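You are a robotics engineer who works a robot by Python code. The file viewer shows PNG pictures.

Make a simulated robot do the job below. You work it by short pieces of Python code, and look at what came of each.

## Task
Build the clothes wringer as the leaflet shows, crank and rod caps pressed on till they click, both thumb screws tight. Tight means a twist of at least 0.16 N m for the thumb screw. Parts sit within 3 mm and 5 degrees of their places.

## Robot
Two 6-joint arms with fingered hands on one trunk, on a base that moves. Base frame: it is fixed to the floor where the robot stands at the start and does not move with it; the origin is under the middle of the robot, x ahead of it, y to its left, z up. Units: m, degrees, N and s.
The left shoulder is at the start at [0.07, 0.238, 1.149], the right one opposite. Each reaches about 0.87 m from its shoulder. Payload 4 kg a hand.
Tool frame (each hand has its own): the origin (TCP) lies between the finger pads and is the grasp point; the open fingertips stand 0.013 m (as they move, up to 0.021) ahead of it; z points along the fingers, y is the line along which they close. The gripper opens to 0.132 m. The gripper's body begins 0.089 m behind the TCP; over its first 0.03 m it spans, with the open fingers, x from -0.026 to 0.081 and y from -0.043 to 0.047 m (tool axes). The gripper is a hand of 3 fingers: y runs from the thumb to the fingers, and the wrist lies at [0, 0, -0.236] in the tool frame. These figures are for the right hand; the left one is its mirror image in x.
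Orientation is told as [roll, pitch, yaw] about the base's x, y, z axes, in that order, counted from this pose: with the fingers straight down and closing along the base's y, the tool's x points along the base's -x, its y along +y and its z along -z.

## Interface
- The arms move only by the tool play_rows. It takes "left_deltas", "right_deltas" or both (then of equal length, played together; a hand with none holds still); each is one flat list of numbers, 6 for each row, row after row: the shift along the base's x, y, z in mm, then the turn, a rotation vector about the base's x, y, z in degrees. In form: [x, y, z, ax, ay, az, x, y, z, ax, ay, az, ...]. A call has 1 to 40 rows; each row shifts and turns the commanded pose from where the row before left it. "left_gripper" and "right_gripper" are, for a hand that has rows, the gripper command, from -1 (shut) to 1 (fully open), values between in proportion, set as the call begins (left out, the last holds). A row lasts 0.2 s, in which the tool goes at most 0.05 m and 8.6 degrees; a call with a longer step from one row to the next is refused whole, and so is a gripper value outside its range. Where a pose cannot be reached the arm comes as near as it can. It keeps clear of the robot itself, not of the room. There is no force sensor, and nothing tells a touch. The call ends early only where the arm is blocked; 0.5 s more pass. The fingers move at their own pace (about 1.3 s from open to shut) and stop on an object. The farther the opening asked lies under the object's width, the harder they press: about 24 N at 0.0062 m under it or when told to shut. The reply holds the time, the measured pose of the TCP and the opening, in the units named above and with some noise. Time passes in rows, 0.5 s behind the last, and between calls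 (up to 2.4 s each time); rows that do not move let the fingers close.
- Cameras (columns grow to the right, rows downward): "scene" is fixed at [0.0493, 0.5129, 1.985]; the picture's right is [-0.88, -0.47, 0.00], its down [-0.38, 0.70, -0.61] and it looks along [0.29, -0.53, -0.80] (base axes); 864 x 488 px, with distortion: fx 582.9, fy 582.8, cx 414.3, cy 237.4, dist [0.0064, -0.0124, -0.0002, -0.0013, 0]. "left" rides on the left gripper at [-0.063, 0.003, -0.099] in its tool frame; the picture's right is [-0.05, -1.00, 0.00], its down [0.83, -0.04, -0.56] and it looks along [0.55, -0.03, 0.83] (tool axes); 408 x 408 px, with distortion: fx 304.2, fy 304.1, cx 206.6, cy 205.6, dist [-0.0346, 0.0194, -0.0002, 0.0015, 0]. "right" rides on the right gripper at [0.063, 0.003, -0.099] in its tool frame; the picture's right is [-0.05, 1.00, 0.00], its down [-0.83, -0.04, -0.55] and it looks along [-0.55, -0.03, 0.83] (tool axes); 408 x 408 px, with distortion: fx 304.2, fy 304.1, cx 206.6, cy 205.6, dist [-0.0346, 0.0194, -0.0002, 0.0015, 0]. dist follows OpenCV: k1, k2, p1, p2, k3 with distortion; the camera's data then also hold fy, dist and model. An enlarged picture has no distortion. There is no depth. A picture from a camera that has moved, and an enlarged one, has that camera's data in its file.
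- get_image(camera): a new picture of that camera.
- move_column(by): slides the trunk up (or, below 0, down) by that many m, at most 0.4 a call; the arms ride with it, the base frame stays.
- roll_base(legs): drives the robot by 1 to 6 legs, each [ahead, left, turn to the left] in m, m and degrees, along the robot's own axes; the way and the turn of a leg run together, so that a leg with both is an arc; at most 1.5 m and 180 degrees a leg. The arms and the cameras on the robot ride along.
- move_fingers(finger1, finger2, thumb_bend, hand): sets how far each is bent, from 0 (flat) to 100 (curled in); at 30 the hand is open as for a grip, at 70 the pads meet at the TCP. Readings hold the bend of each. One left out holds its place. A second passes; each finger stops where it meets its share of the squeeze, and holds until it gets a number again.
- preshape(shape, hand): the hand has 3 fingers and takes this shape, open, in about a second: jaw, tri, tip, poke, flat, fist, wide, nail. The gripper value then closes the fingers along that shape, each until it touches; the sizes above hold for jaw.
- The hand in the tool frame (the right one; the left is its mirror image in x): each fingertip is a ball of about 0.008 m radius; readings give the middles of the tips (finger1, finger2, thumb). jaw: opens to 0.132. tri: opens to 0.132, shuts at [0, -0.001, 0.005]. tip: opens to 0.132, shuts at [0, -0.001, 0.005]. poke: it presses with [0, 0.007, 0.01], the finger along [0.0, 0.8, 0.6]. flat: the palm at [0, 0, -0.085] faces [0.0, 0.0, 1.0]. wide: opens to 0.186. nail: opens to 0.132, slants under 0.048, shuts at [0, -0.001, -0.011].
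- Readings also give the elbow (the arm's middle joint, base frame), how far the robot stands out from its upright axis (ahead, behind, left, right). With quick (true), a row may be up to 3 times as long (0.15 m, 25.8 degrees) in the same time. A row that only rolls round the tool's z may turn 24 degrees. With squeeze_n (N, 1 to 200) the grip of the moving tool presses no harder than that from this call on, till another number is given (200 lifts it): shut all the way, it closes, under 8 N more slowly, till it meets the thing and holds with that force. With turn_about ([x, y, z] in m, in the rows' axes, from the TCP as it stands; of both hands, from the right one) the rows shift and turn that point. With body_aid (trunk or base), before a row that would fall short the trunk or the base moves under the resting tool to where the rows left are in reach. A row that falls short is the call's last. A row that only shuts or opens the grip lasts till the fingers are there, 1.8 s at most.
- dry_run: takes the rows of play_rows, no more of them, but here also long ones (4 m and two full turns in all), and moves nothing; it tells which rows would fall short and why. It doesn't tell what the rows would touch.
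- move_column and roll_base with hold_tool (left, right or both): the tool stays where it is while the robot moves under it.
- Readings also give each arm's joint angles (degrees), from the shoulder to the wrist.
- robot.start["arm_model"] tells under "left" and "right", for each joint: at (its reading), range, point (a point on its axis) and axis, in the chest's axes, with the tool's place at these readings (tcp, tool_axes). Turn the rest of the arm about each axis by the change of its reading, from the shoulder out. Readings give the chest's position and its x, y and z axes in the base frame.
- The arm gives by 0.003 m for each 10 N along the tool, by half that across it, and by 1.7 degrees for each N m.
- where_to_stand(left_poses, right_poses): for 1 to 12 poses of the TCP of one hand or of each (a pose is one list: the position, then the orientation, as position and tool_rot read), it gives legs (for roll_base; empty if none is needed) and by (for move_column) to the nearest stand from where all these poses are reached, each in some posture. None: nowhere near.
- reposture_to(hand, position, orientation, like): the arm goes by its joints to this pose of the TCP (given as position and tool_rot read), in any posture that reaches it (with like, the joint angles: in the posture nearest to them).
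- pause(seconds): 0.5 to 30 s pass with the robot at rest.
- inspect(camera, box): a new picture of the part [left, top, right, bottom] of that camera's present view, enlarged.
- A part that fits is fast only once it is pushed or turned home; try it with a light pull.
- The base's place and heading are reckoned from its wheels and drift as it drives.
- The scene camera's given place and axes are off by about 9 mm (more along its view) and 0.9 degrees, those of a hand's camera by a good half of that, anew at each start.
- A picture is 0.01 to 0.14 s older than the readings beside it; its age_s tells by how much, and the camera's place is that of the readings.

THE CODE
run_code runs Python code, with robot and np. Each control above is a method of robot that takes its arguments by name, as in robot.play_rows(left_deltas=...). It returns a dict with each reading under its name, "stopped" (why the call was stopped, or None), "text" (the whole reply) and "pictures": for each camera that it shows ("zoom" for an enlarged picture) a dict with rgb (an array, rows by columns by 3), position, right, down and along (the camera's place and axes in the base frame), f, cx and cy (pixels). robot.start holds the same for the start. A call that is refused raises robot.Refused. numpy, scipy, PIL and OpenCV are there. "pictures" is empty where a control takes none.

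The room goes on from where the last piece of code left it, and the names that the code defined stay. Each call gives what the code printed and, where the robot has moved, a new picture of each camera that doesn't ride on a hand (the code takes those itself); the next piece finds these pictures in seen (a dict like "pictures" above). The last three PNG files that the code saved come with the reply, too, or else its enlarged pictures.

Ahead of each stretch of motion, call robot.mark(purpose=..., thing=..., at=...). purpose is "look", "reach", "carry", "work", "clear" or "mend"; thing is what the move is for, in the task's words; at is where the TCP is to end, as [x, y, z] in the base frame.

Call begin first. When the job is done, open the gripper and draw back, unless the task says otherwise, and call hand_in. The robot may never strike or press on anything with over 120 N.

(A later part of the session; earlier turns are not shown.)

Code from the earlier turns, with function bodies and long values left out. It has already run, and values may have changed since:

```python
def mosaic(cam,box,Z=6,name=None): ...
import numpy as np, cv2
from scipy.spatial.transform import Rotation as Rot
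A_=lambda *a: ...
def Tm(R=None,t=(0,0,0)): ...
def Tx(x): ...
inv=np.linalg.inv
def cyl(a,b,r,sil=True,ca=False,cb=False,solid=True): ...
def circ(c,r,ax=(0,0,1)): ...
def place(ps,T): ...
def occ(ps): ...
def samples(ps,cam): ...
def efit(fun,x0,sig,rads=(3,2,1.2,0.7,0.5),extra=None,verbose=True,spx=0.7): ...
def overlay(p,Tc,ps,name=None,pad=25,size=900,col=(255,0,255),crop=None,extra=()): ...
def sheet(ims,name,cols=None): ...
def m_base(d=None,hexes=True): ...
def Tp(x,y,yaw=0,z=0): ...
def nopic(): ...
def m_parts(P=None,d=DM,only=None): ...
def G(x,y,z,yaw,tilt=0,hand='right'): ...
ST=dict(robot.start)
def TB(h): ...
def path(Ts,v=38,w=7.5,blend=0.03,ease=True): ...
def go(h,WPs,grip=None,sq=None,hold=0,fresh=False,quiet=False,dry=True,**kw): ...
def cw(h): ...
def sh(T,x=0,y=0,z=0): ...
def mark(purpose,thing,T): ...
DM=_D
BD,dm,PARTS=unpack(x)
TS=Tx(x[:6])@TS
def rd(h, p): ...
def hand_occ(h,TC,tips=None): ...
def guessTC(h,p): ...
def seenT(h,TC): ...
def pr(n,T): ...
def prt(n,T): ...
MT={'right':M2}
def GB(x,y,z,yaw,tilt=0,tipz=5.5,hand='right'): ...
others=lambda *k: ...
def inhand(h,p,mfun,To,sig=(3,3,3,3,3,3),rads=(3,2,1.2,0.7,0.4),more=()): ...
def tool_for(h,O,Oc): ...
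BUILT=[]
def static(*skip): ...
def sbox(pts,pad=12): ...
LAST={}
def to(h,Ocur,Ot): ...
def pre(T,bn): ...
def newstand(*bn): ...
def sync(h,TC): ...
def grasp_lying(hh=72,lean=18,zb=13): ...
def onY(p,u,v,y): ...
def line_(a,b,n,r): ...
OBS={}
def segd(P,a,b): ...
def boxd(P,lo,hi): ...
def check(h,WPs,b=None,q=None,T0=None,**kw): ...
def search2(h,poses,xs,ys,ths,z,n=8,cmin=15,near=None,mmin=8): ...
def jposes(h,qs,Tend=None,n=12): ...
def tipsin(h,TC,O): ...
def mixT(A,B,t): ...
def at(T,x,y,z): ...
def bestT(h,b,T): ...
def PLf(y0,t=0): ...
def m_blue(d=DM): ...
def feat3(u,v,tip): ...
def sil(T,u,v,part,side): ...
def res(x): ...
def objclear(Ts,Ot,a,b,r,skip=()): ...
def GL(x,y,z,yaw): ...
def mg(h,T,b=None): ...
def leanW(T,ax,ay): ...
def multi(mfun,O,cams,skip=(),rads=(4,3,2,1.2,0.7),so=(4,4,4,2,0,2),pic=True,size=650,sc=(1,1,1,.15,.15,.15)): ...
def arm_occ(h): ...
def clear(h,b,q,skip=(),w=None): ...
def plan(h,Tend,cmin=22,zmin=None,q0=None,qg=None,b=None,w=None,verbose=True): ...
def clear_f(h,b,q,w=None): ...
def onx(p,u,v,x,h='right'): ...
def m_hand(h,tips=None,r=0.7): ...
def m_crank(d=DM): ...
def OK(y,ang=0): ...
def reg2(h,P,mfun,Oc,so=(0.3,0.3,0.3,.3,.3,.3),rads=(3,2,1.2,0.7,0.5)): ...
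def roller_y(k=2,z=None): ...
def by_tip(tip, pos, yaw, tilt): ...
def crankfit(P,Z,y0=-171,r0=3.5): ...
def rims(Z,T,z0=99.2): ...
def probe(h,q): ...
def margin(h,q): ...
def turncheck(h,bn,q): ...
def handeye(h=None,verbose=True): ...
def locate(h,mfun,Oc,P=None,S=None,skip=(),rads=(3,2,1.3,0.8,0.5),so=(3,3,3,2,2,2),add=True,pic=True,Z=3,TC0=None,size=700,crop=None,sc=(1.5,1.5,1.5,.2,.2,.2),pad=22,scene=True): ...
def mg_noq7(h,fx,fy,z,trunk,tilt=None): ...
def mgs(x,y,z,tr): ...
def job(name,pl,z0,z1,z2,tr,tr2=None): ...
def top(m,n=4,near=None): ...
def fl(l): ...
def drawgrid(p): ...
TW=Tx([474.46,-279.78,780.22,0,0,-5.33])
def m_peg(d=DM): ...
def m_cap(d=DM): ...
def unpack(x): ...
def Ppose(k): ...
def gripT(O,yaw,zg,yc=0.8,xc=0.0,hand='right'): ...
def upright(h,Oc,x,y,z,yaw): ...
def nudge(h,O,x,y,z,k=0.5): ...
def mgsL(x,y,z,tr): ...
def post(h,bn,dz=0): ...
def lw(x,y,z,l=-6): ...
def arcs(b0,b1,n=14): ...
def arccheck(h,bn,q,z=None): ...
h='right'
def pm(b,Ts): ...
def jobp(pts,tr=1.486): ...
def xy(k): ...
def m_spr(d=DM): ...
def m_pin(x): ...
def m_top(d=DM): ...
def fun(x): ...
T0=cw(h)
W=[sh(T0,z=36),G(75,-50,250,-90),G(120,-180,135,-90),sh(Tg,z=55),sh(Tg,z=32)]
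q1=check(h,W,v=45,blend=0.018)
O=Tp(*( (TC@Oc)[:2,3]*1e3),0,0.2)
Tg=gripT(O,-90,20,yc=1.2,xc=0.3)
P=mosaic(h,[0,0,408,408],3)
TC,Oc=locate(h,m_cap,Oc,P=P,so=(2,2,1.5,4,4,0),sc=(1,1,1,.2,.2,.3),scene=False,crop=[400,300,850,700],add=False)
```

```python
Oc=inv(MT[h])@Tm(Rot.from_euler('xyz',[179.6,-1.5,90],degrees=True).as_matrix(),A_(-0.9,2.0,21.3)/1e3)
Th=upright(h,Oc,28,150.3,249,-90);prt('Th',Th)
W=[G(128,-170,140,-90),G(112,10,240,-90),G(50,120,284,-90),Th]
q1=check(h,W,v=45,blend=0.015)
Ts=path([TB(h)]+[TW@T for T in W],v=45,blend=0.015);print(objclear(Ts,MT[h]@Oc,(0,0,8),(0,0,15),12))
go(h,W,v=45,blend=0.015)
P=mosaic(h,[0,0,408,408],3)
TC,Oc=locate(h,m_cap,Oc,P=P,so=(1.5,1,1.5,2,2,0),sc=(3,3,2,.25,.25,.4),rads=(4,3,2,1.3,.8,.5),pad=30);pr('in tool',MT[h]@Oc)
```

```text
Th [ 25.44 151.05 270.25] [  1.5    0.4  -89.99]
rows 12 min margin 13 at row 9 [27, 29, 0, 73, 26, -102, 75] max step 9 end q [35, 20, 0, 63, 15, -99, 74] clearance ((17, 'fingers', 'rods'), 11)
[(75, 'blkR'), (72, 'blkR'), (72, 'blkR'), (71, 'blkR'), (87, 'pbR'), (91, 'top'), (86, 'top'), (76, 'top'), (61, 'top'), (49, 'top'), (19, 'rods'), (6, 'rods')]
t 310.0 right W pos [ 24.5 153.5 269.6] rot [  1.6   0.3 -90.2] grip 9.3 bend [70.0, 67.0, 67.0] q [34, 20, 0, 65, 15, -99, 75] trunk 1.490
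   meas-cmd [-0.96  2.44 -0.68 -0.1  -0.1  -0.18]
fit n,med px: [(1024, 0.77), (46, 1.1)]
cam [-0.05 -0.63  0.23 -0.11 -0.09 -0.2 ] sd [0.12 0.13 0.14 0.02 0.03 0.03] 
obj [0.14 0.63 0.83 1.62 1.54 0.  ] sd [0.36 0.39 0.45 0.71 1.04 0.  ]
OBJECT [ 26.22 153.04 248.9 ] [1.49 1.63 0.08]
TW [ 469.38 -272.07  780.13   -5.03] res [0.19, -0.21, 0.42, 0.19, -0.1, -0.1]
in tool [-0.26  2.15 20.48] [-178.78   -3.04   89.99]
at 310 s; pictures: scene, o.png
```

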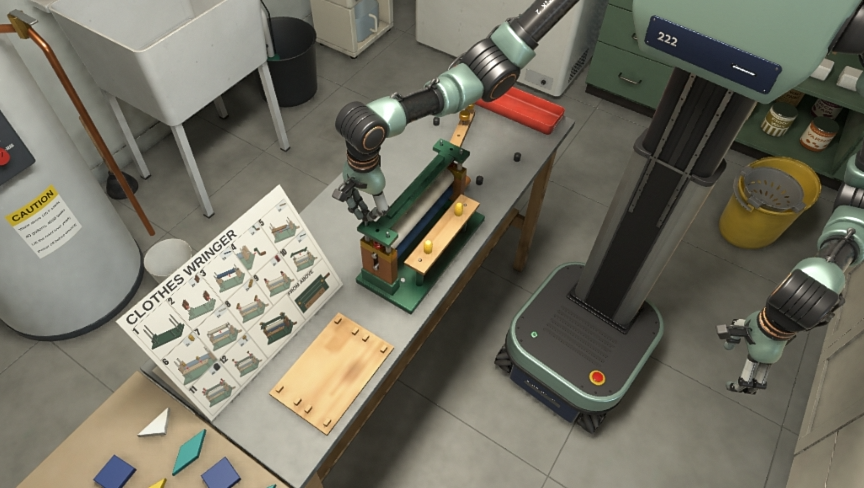

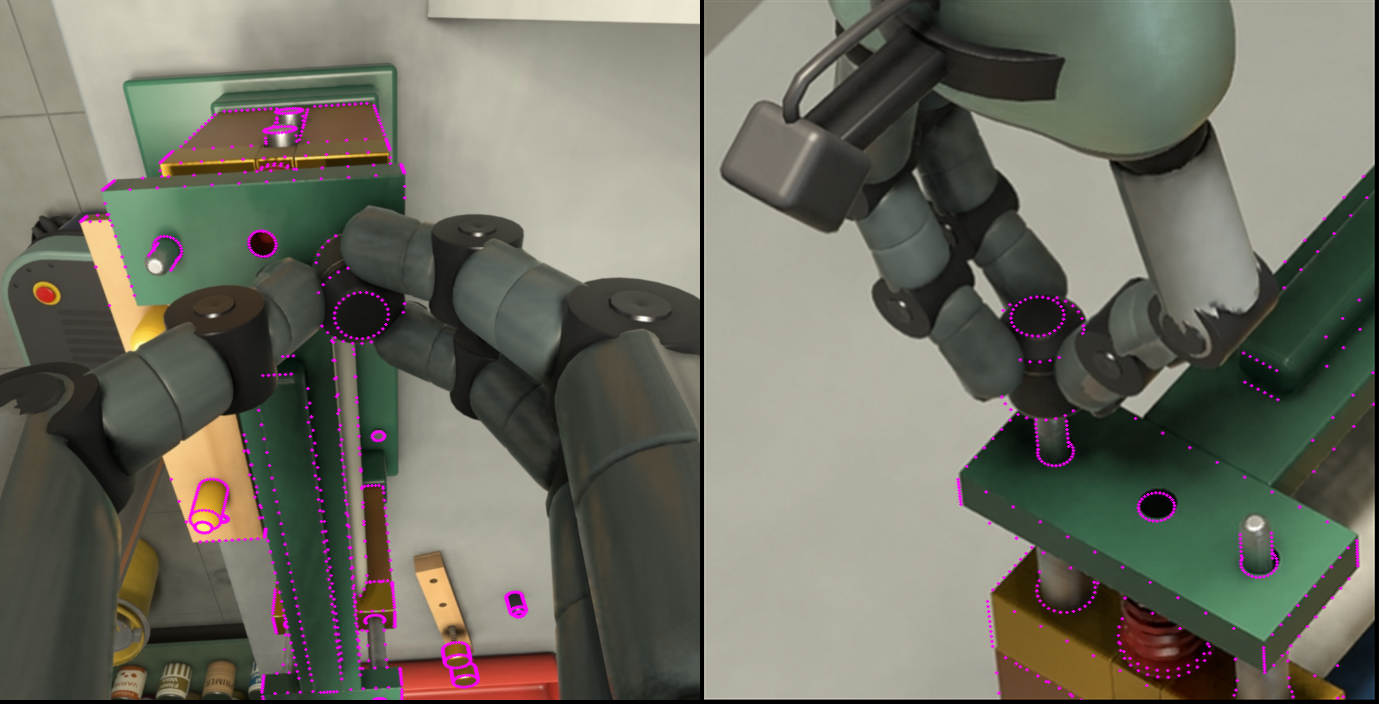

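```python
def bright(p,g=0.5,k=1.0):
    q={a:b for a,b in p.items() if a!='g'};q['rgb']=(np.clip((p['rgb']/255.*k),0,1)**g*255).astype(np.uint8);return q
def m_cap(d=DM): return [cyl((0,0,0),(0,0,d['cC']),d['cr'],ca=True,cb=True),cyl((0,0,d['cC']),(0,0,d['cH']),d['ct'],sil=False,cb=True)]
def capfit(h,TC,Oc,so=(1.5,1,1.5,2,2,0),mf=None,rads=(1.5,1,.7,.5,.4),Z=6,box=None,pic=True,S=None,Pz=None,k=2.5,pad=14):
    mf=mf or m_cap
    Pz=Pz or bright(mosaic(h,box or [170,115,250,215],Z),0.7,k)
    S=S or bright(mosaic('scene',sbox(samples(place(mf(),TC@Oc),TS[:3,3])[0],pad),6),0.7,k)
    ho=place(m_hand(h,r=-0.6),TC@inv(MT[h]));oc=occ(static())
    def fun(x):
        ob=place(mf(),TC@Oc@Tx(x));return [(Pz,TC,ob+ho+oc),(S,TS,ob+ho+oc)]
    x,sd=efit(fun,np.zeros(6),so,rads=rads);On=Oc@Tx(x);print('obj',np.round(x,2),'sd',np.round(sd,2));pr('OBJECT',TC@On);pr('in tool',MT[h]@On)
    V=fun(x);LAST.update(Pz=Pz,Sz=S)
    if pic: sheet([overlay(*v,size=650,crop=[0,0,v[0]['rgb'].shape[1],v[0]['rgb'].shape[0]]) for v in V],'o.png')
    else: nopic()
    return On
Oc=capfit(h,TC,Oc)
```

```text
fit n,med px: [(44, 0.87), (50, 0.78)]
obj [-0.57  0.04  0.24 -0.36  1.97  0.  ] sd [0.16 0.22 0.26 0.37 0.48 0.  ]
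OBJECT [ 25.66 153.07 249.16] [1.13 3.6  0.12]
in tool [-0.23  1.6  20.21] [-179.13   -5.02   89.95]
at 310 s; pictures: o.png
```

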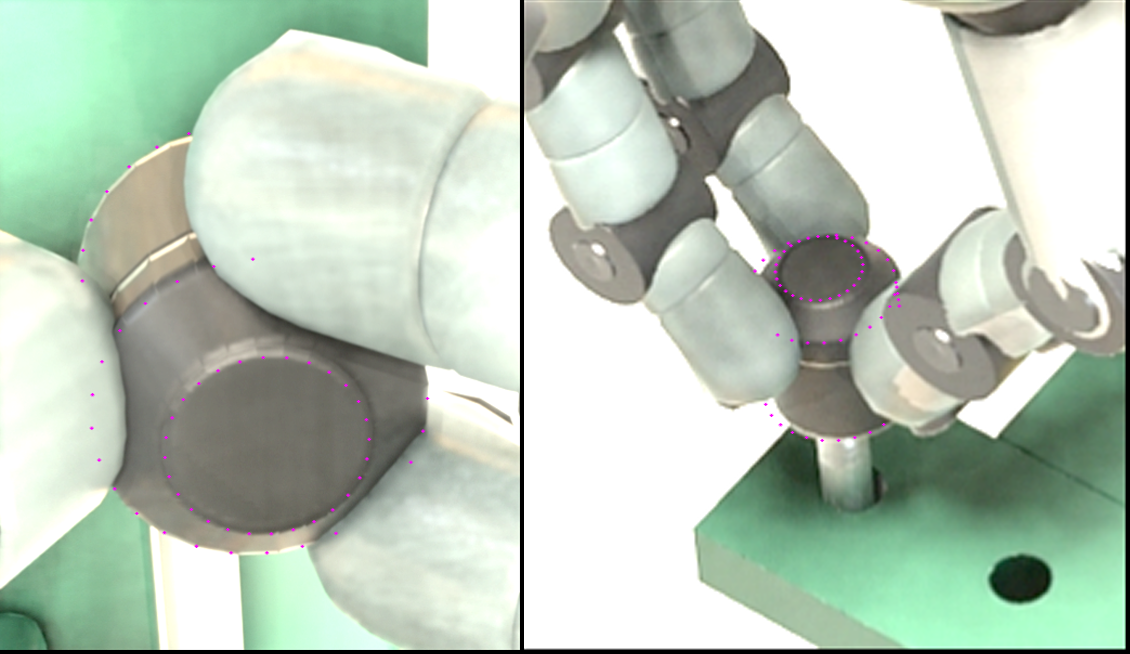

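```python
DM.update(cG=14.8)
def m_cap(d=DM): return [cyl((0,0,0),(0,0,d['cC']),d['cr'],ca=True,cb=True),cyl((0,0,d['cC']),(0,0,d['cH']),d['ct'],sil=False,cb=True),circ((0,0,d['cG']),d['cr']+0.05)]
for k in PARTS:
    if 'cap' in k: PARTS[k][0]=m_cap
cs=['cap2','cap4','cap3'];Ss=[bright(mosaic('scene',sbox(samples(place(m_cap(),Ppose(c)),TS[:3,3])[0],4),6),0.7,1.6) for c in cs]
ks=['cr','cC','cH','ct','cG']
def fun(x):
    d=dict(DM);d.update(zip(ks,x[:5]));return [(s,TS,place(m_cap(d),sh(Ppose(c),x[5+2*i],x[6+2*i]))) for i,(s,c) in enumerate(zip(Ss,cs))]
x,sd=efit(fun,[DM[k] for k in ks]+[0]*6,[.3,1,1,.5,1.5]+[1]*6,rads=(1,.7,.5,.4));print(np.round(x,2),np.round(sd,2))
sheet([overlay(*v,size=520,crop=[0,0,v[0]['rgb'].shape[1],v[0]['rgb'].shape[0]]) for v in fun(x)],'o.png')
```

```text
fit n,med px: [(112, 0.18), (111, 0.15), (108, 0.2)]
[ 9.74 18.91 22.97  5.82 15.75 -0.08  0.03 -0.1   0.08  0.06 -0.04] [0.08 0.34 0.33 0.19 0.36 0.17 0.28 0.17 0.3  0.22 0.31]
at 310 s; pictures: o.png
```

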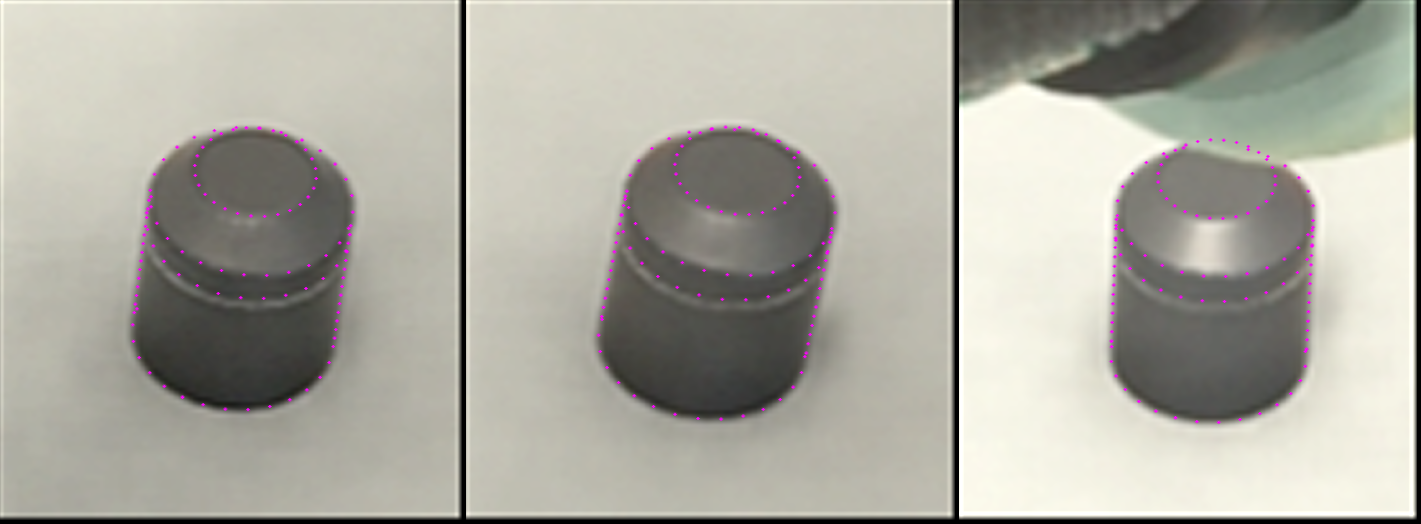

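```python
def m_cap(d=DM): return [cyl((0,0,0),(0,0,d['cC']),d['cr'],ca=True,cb=True),cyl((0,0,d['cC']),(0,0,d['cH']),d['ct'],sil=False,cb=True)]
for k in PARTS:
    if 'cap' in k: PARTS[k][0]=m_cap
DM.update(zip(ks[:4],x[:4]))
def m_tips(xy,z=237.5): return sum([[cyl((a,b,222),(a,b,z-2.2),3.45),cyl((a,b,z-2.2),(a,b,z),1.9,sil=False,cb=True)] for a,b in xy],[])
Pz=LAST['Pz'];Sz=bright(mosaic('scene',sbox(np.array([[-45,130,210],[45,170,210],[-45,170,210],[45,130,280]])/1e3,6),6),0.7,1.8)
ti=[i for i,b_ in enumerate(BUILT) if b_[0] is m_top][0]
rest=[dict(p,sil=False) if p['k']=='cyl' and abs(p['r']-BD['tr']/1e3)<1e-6 else p for p in m_base()]+m_parts()+sum([place(f(),T) for i,(f,T) in enumerate(BUILT) if i!=ti],[])
rest=[p for p in rest if not(p['k']=='cyl' and abs(p['r']-BD['tr']/1e3)<1e-6)]
def fun(x):
    T=TC@Tx(x[:6]);ob=place(m_cap(),T@Oc@Tx(x[6:12]));tb=place(m_top(),BUILT[ti][1]@Tx(np.r_[x[12:15],0,0,x[15]]));tp=m_tips([(28+x[16],150+x[17]),(-28+x[16],150+x[17])],237.5+x[18])
    ho=place(m_hand(h,r=-0.3),T@inv(MT[h]))
    return [(P,T,rest+tb+tp+occ(ob)+hand_occ(h,T)),(Pz,T,ob+ho+occ(tb)),(Sz,TS,occ(rest)+tb+tp+ob+ho)]
x0=np.zeros(19);x0[10]=-2
x,sd=efit(fun,x0,[1,1,1,.15,.15,.15]+[1.5,1.5,1.5,2,2,0]+[1,1,.5,.2]+[1,1,1],rads=(1.5,1,.7,.5,.4));print(np.round(x,2));print(np.round(sd,2))
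V=fun(x);pr('cap',V[0][1]@Oc@Tx(x[6:12]))
sheet([overlay(*V[1],size=600,crop=[0,0,480,600]),overlay(*V[2],size=900,crop=[0,0,Sz['rgb'].shape[1],Sz['rgb'].shape[0]])],'o.png')
```

```text
fit n,med px: [(1036, 0.73), (43, 0.84), (338, 0.36)]
[-0.31  0.54 -0.22  0.06  0.05  0.03 -0.25 -0.36 -0.31 -0.5   1.01  0.   -0.19 -0.21  0.45 -0.02 -0.22  0.44 -1.19]
[0.17 0.15 0.15 0.02 0.03 0.03 0.11 0.19 0.26 0.32 0.36 0.   0.09 0.09 0.15 0.03 0.09 0.1  0.25]
cap [ 25.17 152.52 249.28] [0.69 4.55 0.15]
at 310 s; pictures: o.png
```

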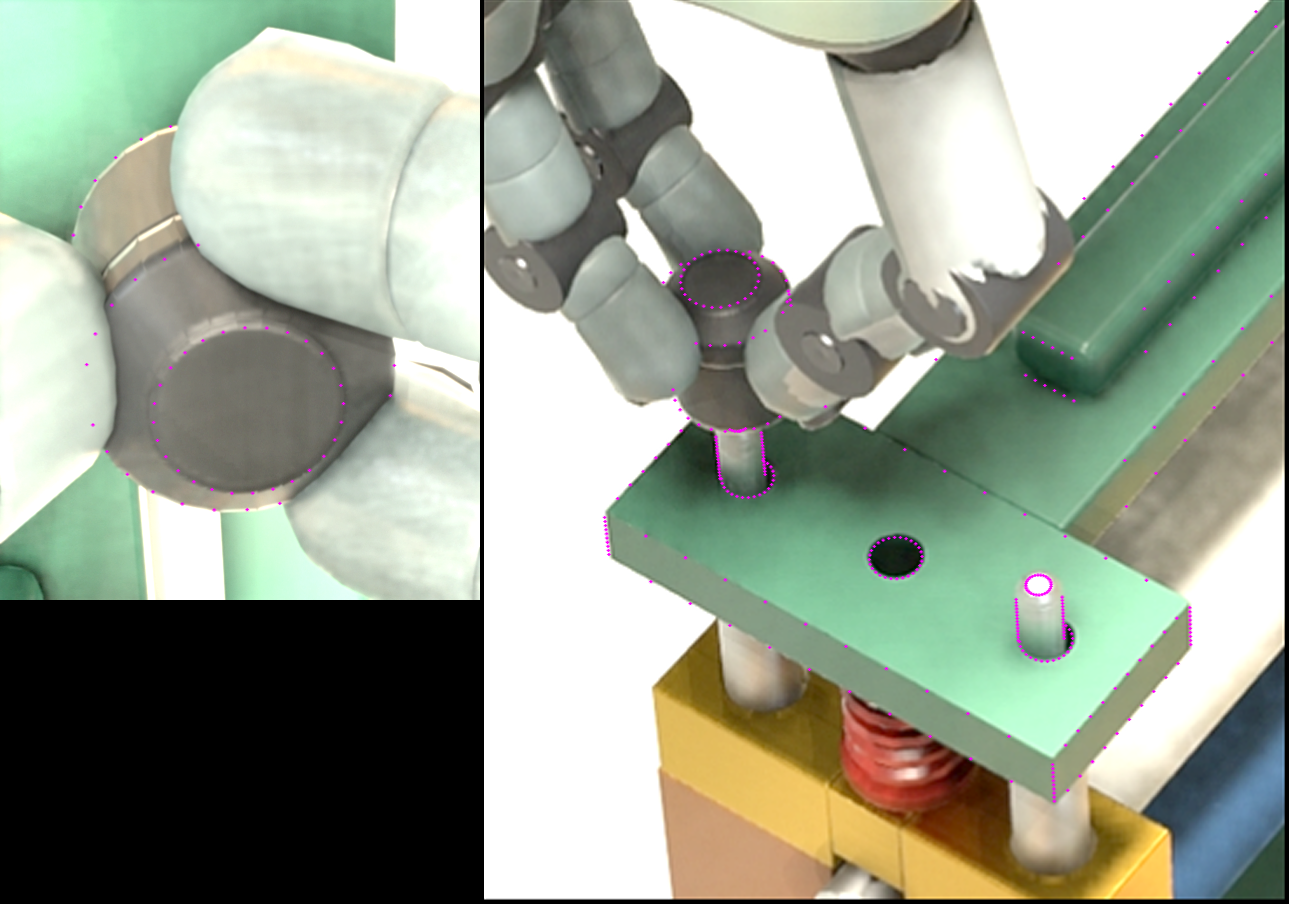

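```python
TC=V[0][1];Oc=Oc@Tx(x[6:12]);BUILT[ti]=(m_top,BUILT[ti][1]@Tx(np.r_[x[12:15],0,0,x[15]]))
TIP={'RL':(27.8,150.44),'FL':(-28.2,150.44),'RR':(27.9,-149.9),'FR':(-28.1,-149.9)}
def capjoint(h,Oc,end,so=(1,1,1,2,2,0),rads=(1.5,1,.7,.5,.4),pic=True,skiptips=(),mf=None,x0=None,box=None,free=0.0):
    mf=mf or m_cap
    P=mosaic(h,[0,0,408,408],3);Pz=bright(mosaic(h,box or [170,115,250,215],6),0.7,2.5)
    Sz=bright(mosaic('scene',sbox(np.array([[-45,end*130,210],[45,end*170,210],[-45,end*170,210],[45,end*130,285],[0,end*150,300]])/1e3,6),6),0.7,1.8)
    st=[p for p in static() if not(p['k']=='cyl' and abs(p['r']-BD['tr']/1e3)<1e-6)]+m_tips([v for k,v in TIP.items() if k not in skiptips],236.4)
    TC0=guessTC(h,P)
    xx,_=efit(lambda x:[(P,TC0@Tx(x),st+hand_occ(h,TC0@Tx(x))+occ(place(mf(),TC0@Tx(x)@Oc)))],np.zeros(6),[2,2,2,.2,.2,.3],rads=(3,2,1.3),verbose=False);TC0=TC0@Tx(xx)
    def fun(x):
        T=TC0@Tx(x[:6]);ob=place(mf(),T@Oc@Tx(x[6:12]));ho=place(m_hand(h,r=-0.3),T@inv(MT[h]))
        return [(P,T,st+occ(ob)+hand_occ(h,T)),(Pz,T,ob+ho+occ(st)),(Sz,TS,occ(st)+ob+ho+arm_occ(h))]
    x,sd=efit(fun,np.zeros(12) if x0 is None else np.r_[np.zeros(6),x0],[1,1,1,.15,.15,.15]+list(so),rads=rads);V=fun(x);TC=V[0][1];On=Oc@Tx(x[6:12])
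    print('cam',np.round(xx+x[:6],2),'obj',np.round(x[6:],2),'sd',np.round(sd[6:],2));pr('OBJECT',TC@On);pr('in tool',MT[h]@On);LAST.update(P=P,Pz=Pz,Sz=Sz,V=V)
    if pic: sheet([overlay(*V[1],size=600,crop=[0,0,Pz['rgb'].shape[1],Pz['rgb'].shape[0]]),overlay(Sz,TS,st+place(mf(),TC@On)+place(m_hand(h,r=-0.3),TC@inv(MT[h])),size=800,crop=[0,0,Sz['rgb'].shape[1],Sz['rgb'].shape[0]])],'o.png')
    else: nopic()
    return TC,On
go(h,[nudge(h,TC@Oc,*TIP['RL'],239.5,k=1)],v=5,w=3)
TC,Oc=capjoint(h,Oc,1)
```

```text
t 311.1 right W pos [ 25.8 151.2 261.1] rot [  6.1  -0.6 -90. ] grip 9.3 bend [70.0, 67.0, 67.0] q [34, 18, 0, 65, 9, -98, 75] trunk 1.490
   meas-cmd [-0.62  1.97  0.63 -0.32 -0.05  0.01]
fit n,med px: [(1025, 0.7), (43, 0.91), (55, 0.68)]
cam [ 0.42  0.1  -0.87  0.22 -0.27 -0.18] obj [ 0.1  -0.11 -0.23  0.17  0.06  0.  ] sd [0.11 0.19 0.28 0.31 0.36 0.  ]
OBJECT [ 28.67 150.33 240.42] [0.15 0.31 0.08]
in tool [-0.69  1.4  20.75] [-179.47   -6.08   89.94]
at 311 s; pictures: scene, o.png
```

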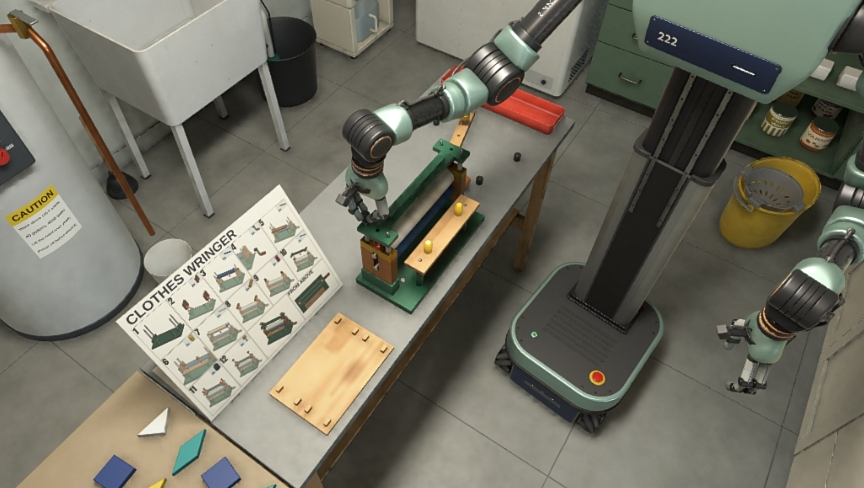

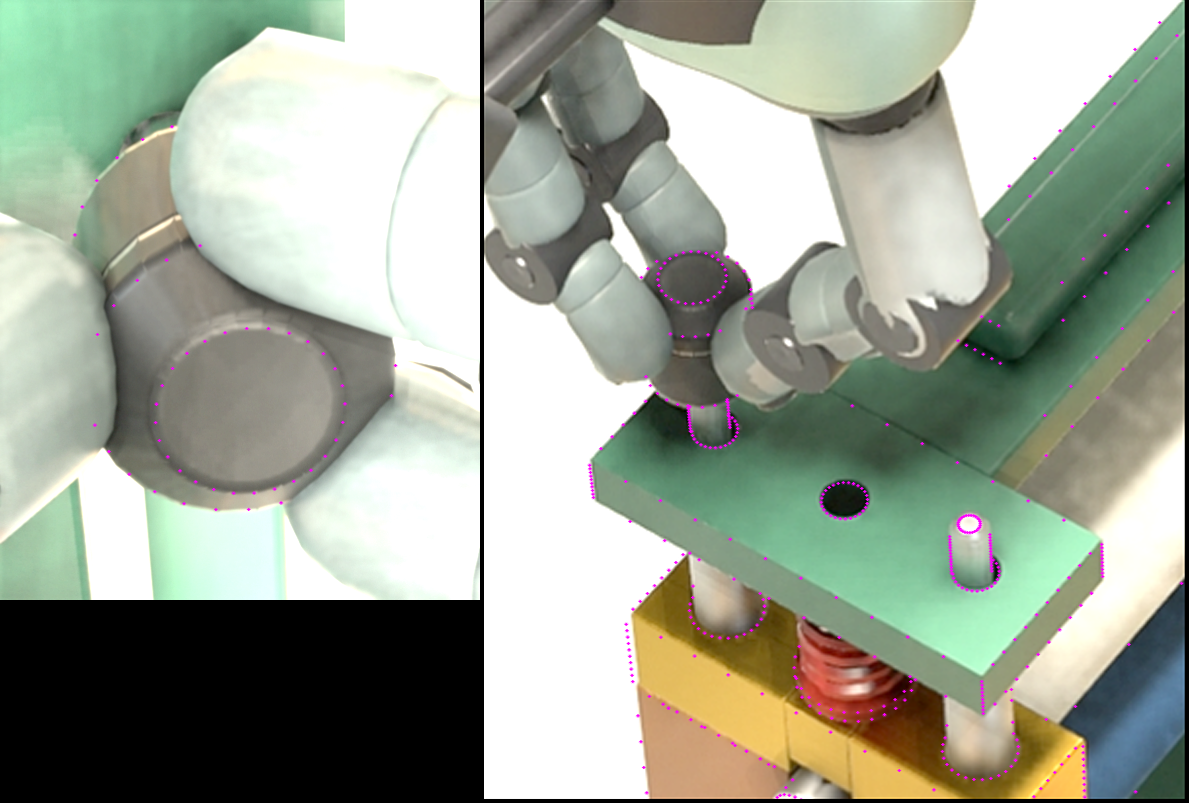

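```python
T0=cw(h);mark('work','black rod cap',sh(T0,x=-0.8,z=-18.5))
go(h,[sh(T0,x=-0.8,z=-2),sh(T0,x=-0.8,z=-14)],v=3.5,blend=0.0005)
TC,Oc=capjoint(h,Oc,1,so=(1,1,2,2,2,0),rads=(2.5,1.5,1,.7,.5,.4))
```

```text
t 313.0 right W pos [ 25.  150.5 246.5] rot [  6.1  -0.5 -90. ] grip 9.5 bend [70.0, 67.0, 67.0] q [33, 18, 0, 63, 9, -96, 75] trunk 1.490
   meas-cmd [-0.56  1.31  0.03 -0.22 -0.05  0.01]
fit n,med px: [(943, 0.69), (45, 1.02), (52, 0.57)]
cam [-0.87 -0.1  -0.4  -0.05 -0.06 -0.05] obj [-0.18  0.02  0.18 -0.62 -0.51  0.  ] sd [0.11 0.19 0.29 0.32 0.35 0.  ]
OBJECT [ 27.49 150.31 225.99] [-0.63 -0.37  0.08]
in tool [-0.68  1.24 20.55] [179.91  -5.57  89.94]
at 313 s; pictures: scene, o.png
```

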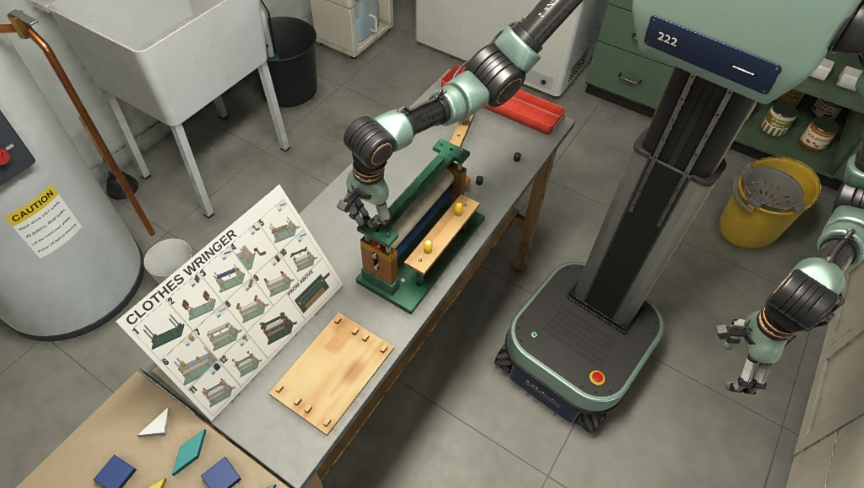

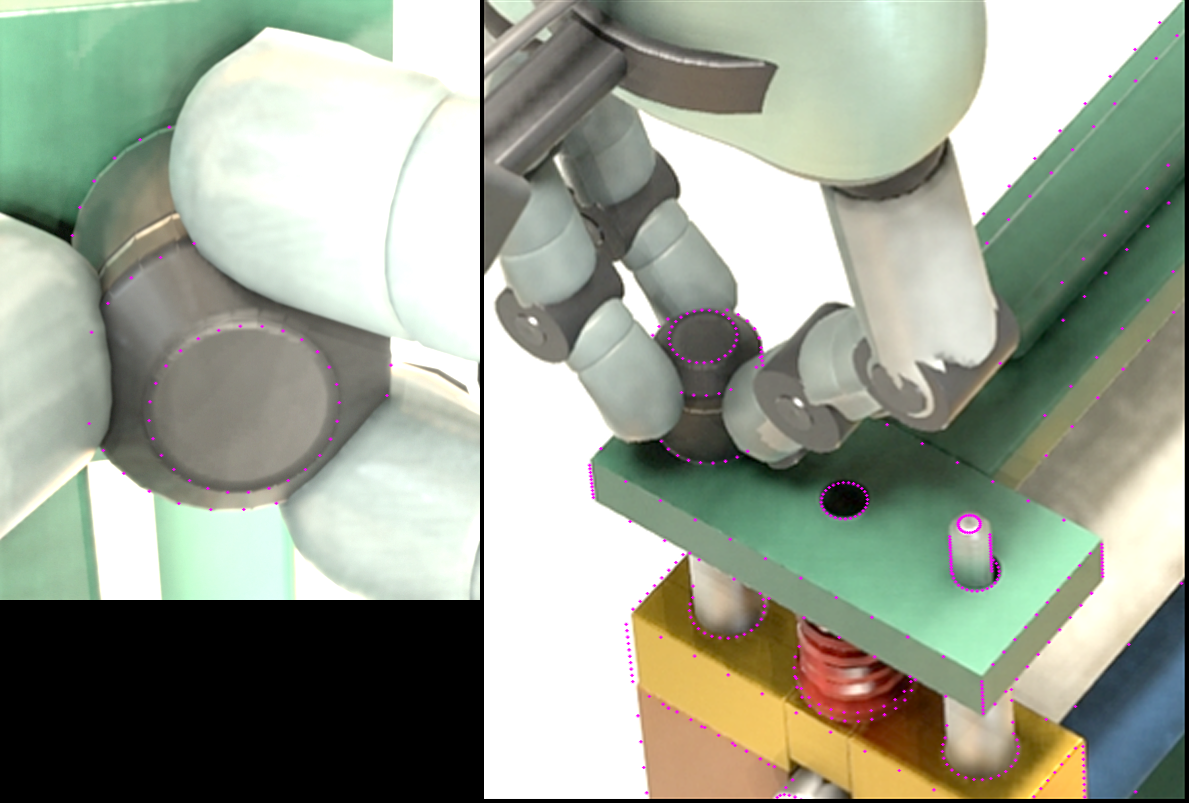

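```python
T0=cw(h)
go(h,[sh(T0,z=-10.5)],v=2.5)
print(ST['right_fingertips'])
TC,Oc=capjoint(h,Oc,1,so=(1,1,2.5,2,2,0),rads=(2.5,1.5,1,.7,.5,.4),x0=[0,0,1.5,0,0,0]);print(tipsin(h,TC,np.eye(4)))
```

```text
t 314.6 right W pos [ 23.8 153.5 243.8] rot [  6.4   0.1 -90.1] grip 9.5 bend [71.0, 67.0, 67.0] q [34, 18, 0, 62, 9, -95, 75] trunk 1.490
   meas-cmd [-1.83  4.31  7.83  0.38 -0.35 -0.09]
[[0.0115, 0.0076, 0.0039], [-0.0112, 0.0125, 0.0046], [-0.0001, -0.0131, 0.0035]]
fit n,med px: [(908, 0.66), (45, 1.05), (53, 0.62)]
cam [ 0.53  0.29  0.93 -0.07 -0.02 -0.07] obj [-0.15 -0.32  0.57 -0.2   0.46  0.  ] sd [0.12 0.23 0.3  0.37 0.37 0.  ]
OBJECT [ 27.81 150.65 223.42] [-0.26 -0.25  0.07]
in tool [-1.    1.14 19.97] [179.72  -6.03  89.94]
[[ 32.5 163.1 240.1]
 [ 37.4 140.4 239.9]
 [ 11.9 151.5 238.2]]
at 315 s; pictures: scene, o.png
```

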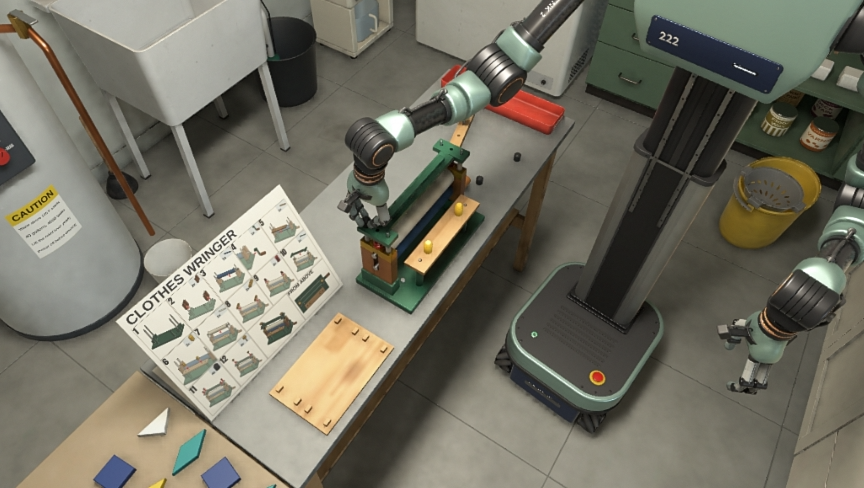

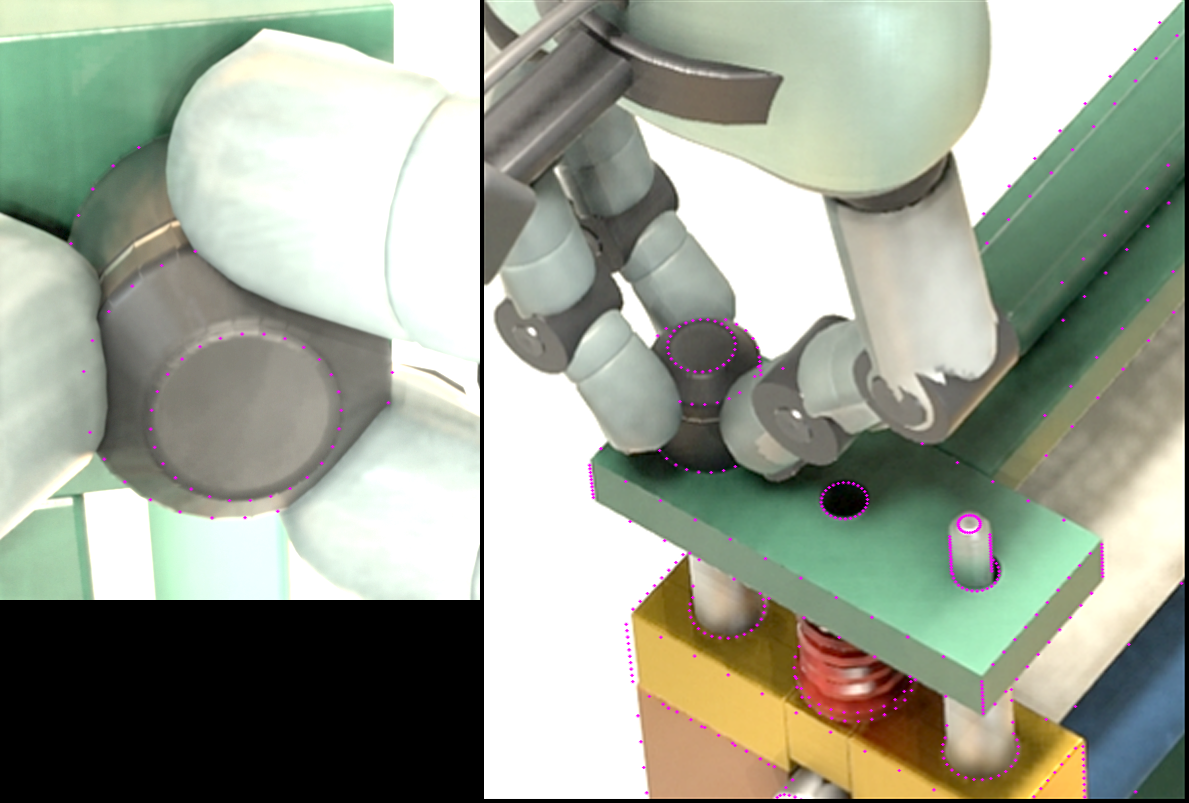

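```python
go(h,[sh(cw(h),x=-0.7,y=2.0,z=-4.5)],v=2)
print(ST['right_fingertips'])
TC,Oc=capjoint(h,Oc,1,so=(1,1,2.5,2,2,0),rads=(2.5,1.5,1,.7,.5,.4),x0=[0,0,.7,0,0,0]);print(tipsin(h,TC,np.eye(4)))
```

```text
t 315.6 right W pos [ 24.7 152.2 242.3] rot [  6.5   0.1 -90.2] grip 10.3 bend [70.0, 67.0, 67.0] q [34, 17, 0, 61, 8, -94, 75] trunk 1.490
   meas-cmd [-0.21  0.98 10.83  0.38 -0.46 -0.18]
[[0.0118, 0.0081, 0.0043], [-0.0123, 0.0144, 0.0047], [0.0002, -0.0124, 0.003]]
fit n,med px: [(893, 0.68), (42, 0.91), (56, 0.68)]
cam [-0.24 -0.39 -0.67 -0.05 -0.07 -0.08] obj [ 0.18 -0.42  0.32 -0.04  0.56  0.  ] sd [0.17 0.23 0.3  0.37 0.48 0.  ]
OBJECT [ 27.73 150.45 223.07] [-0.3   0.19  0.02]
in tool [-1.42  1.36 19.67] [179.67  -6.6   89.95]
[[ 32.7 163.7 239.1]
 [ 39.  139.6 239.4]
 [ 12.2 152.1 238.1]]
at 316 s; pictures: scene, o.png
```

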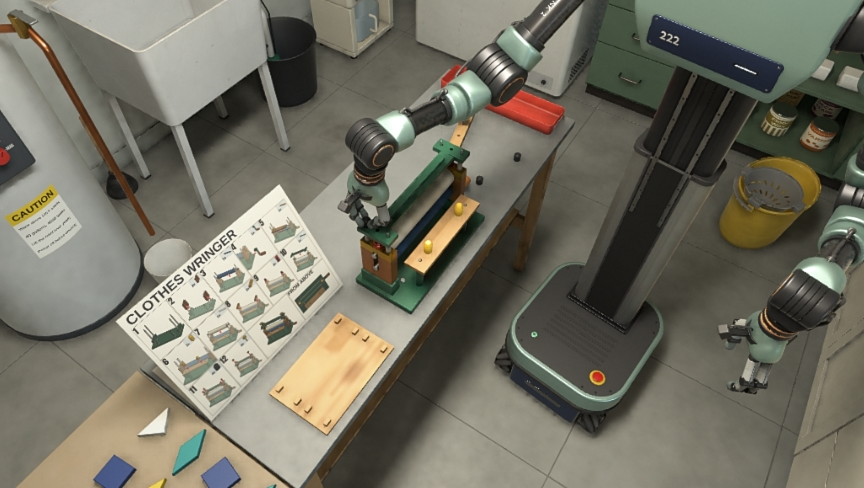

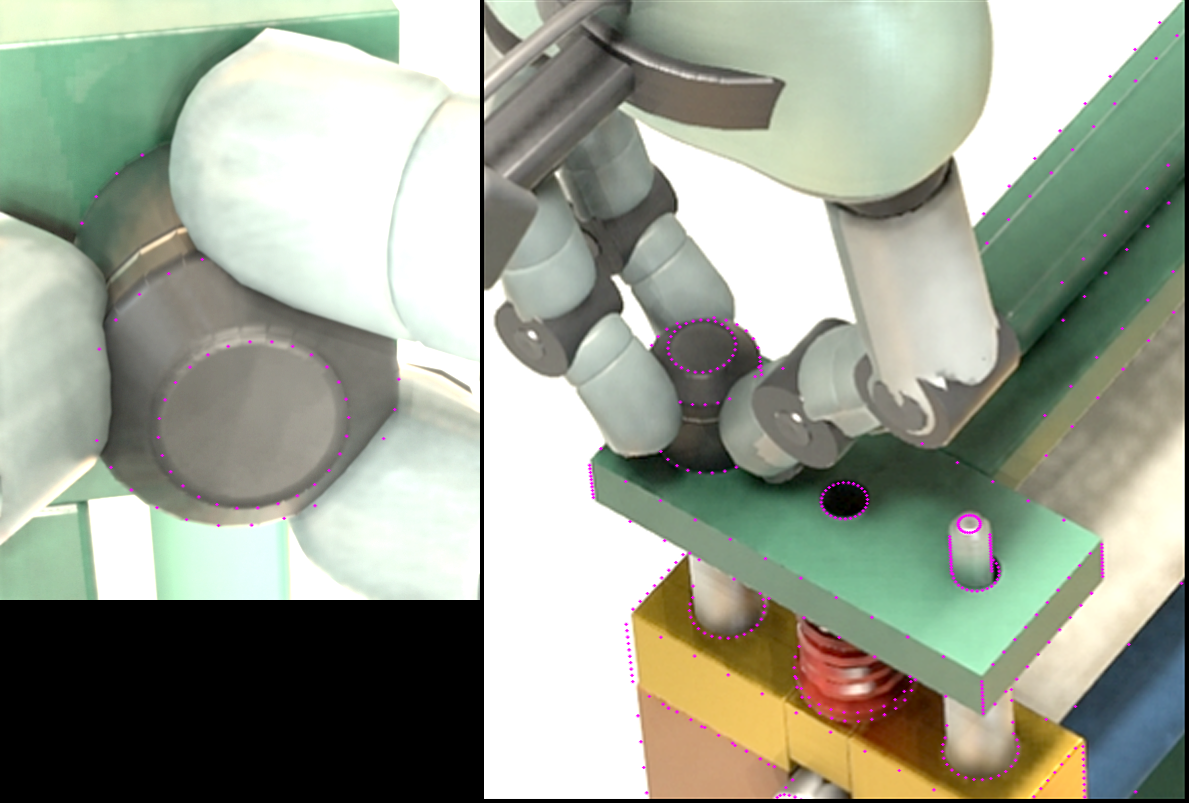

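```python
go(h,[sh(cw(h),x=0.7,y=-1.5,z=14.0)],v=5)
print(ST['right_fingertips'])
TC,Oc=capjoint(h,Oc,1,so=(1,1,2.5,2,2,0),rads=(2.5,1.5,1,.7,.5,.4),x0=[0,0,-.7,0,0,0]);print(tipsin(h,TC,np.eye(4)))
```

```text
t 316.8 right W pos [ 23.7 152.1 244.1] rot [  6.1  -0.3 -90.1] grip 9.9 bend [70.0, 66.0, 67.0] q [33, 18, 0, 63, 9, -96, 75] trunk 1.490
   meas-cmd [-1.91  2.39 -1.37 -0.02 -0.05 -0.09]
[[0.0119, 0.0081, 0.0043], [-0.0122, 0.015, 0.0056], [0.0002, -0.0124, 0.003]]
fit n,med px: [(921, 0.67), (47, 1.12), (54, 0.57)]
cam [-0.31 -0.23  0.43 -0.05  0.02 -0.11] obj [ 0.44  0.13 -1.04  0.85  0.88  0.  ] sd [0.13 0.22 0.31 0.37 0.37 0.  ]
OBJECT [ 27.54 150.26 223.07] [0.16 1.45 0.09]
in tool [-1.29  1.68 20.75] [-179.47   -7.48   89.95]
[[ 32.2 163.6 240. ]
 [ 39.2 139.5 239.6]
 [ 11.7 151.8 239.2]]
at 317 s; pictures: scene, o.png
```

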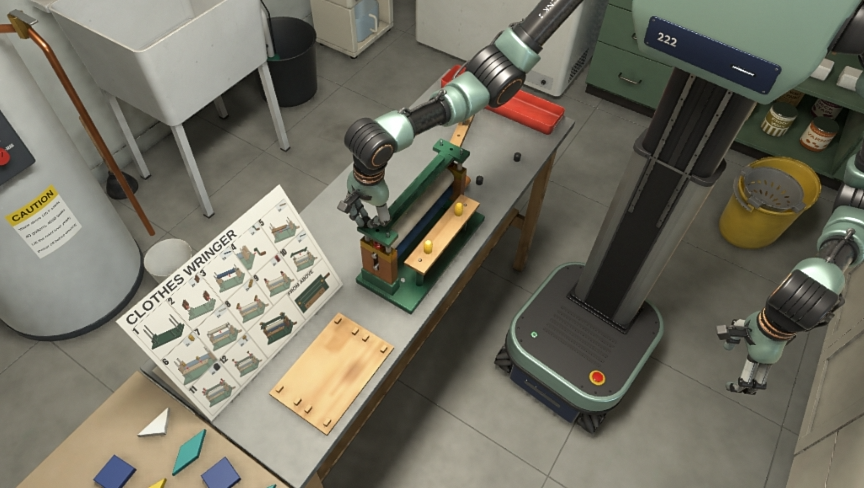

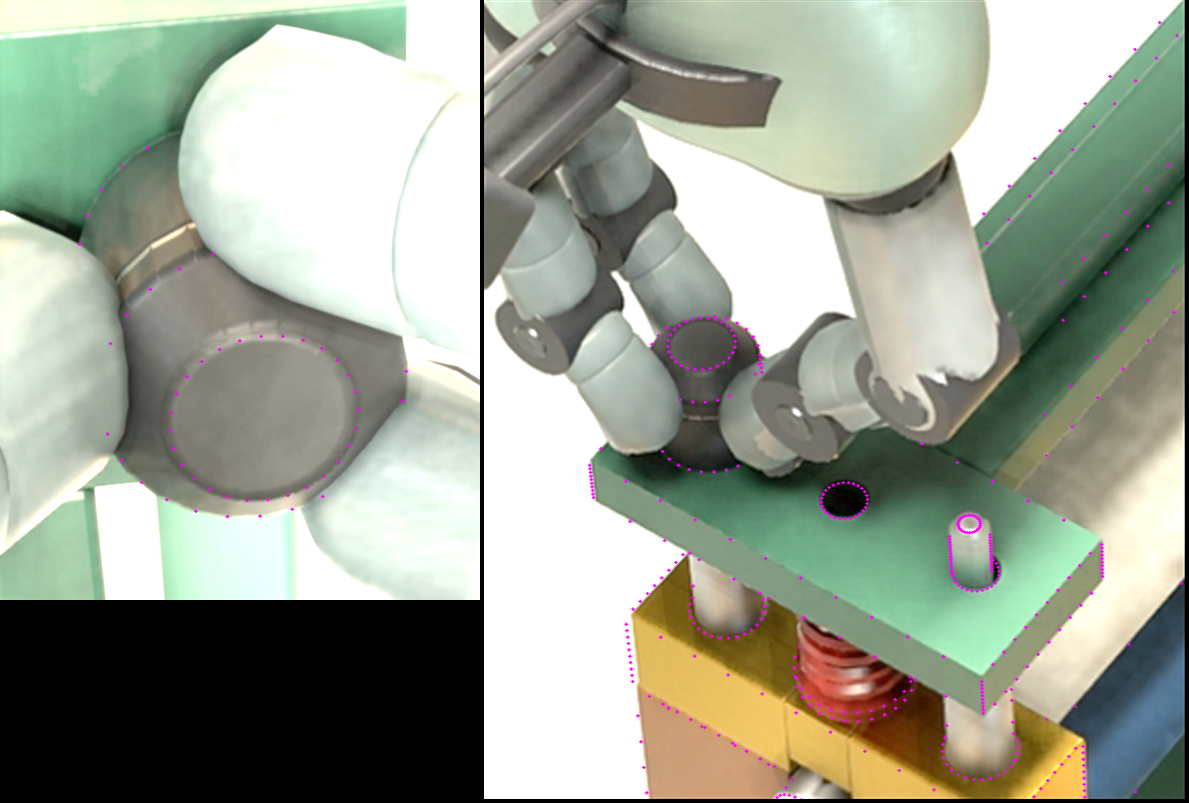

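```python
go(h,[sh(cw(h),y=0.5,z=2.0)],v=5)
TC,Oc=capjoint(h,Oc,1,so=(1,1,2.5,2,2,0),rads=(2.5,1.5,1,.7,.5,.4));print(tipsin(h,TC,np.eye(4)))
```

```text
t 317.2 right W pos [ 23.7 152.  244.4] rot [  6.   -0.4 -90.1] grip 9.8 bend [70.0, 66.0, 67.0] q [33, 18, 0, 63, 9, -96, 75] trunk 1.490
   meas-cmd [-1.9   1.79 -3.07 -0.12  0.05 -0.09]
fit n,med px: [(930, 0.7), (48, 1.15), (54, 0.64)]
cam [-0.4  -0.07  0.48  0.05  0.05 -0.09] obj [ 0.02  0.56  0.26  0.62 -0.37  0.  ] sd [0.11 0.29 0.32 0.43 0.35 0.  ]
OBJECT [ 27.55 150.76 223.58] [0.78 1.11 0.09]
in tool [-0.74  1.73 20.49] [-178.86   -7.11   89.95]
[[ 32.2 163.5 240.3]
 [ 39.2 139.4 239.8]
 [ 11.7 151.8 239.5]]
at 317 s; pictures: scene, o.png
```

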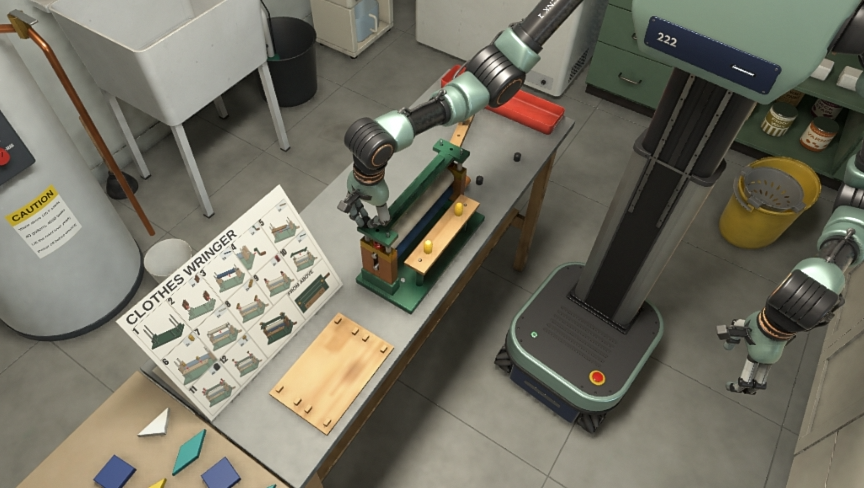

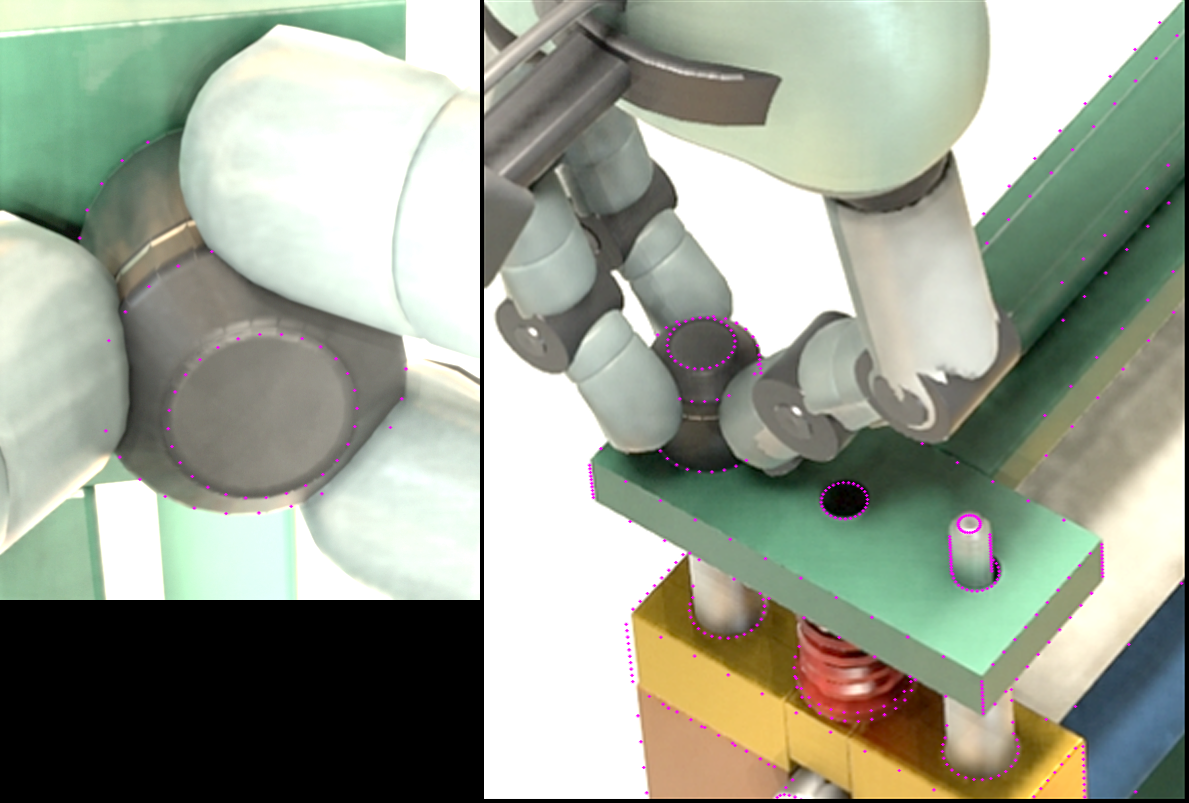

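```python
go(h,[sh(cw(h),x=-1.2,z=2.5)],v=5)
TC,Oc=capjoint(h,Oc,1,so=(1,1,2.5,2,2,0),rads=(2.5,1.5,1,.7,.5,.4));print(tipsin(h,TC,np.eye(4)))
```

```text
t 317.7 right W pos [ 23.6 151.3 244.4] rot [  6.   -0.4 -90.1] grip 9.1 bend [70.0, 66.0, 67.0] q [33, 18, 0, 64, 9, -96, 75] trunk 1.490
   meas-cmd [-0.74  1.09 -5.57 -0.12  0.05 -0.09]
fit n,med px: [(931, 0.69), (46, 1.41), (51, 0.66)]
cam [ 0.4  -0.34 -0.73  0.08  0.   -0.03] obj [ 0.12 -0.05 -0.83  0.03  0.01  0.  ] sd [0.12 0.3  0.34 0.44 0.36 0.  ]
OBJECT [ 27.55 150.66 223.45] [0.73 1.17 0.06]
in tool [-0.77  1.75 21.33] [-178.83   -7.12   89.95]
[[ 32.1 163.5 240.9]
 [ 39.2 139.4 239.8]
 [ 11.6 151.8 240.2]]
at 318 s; pictures: scene, o.png
```

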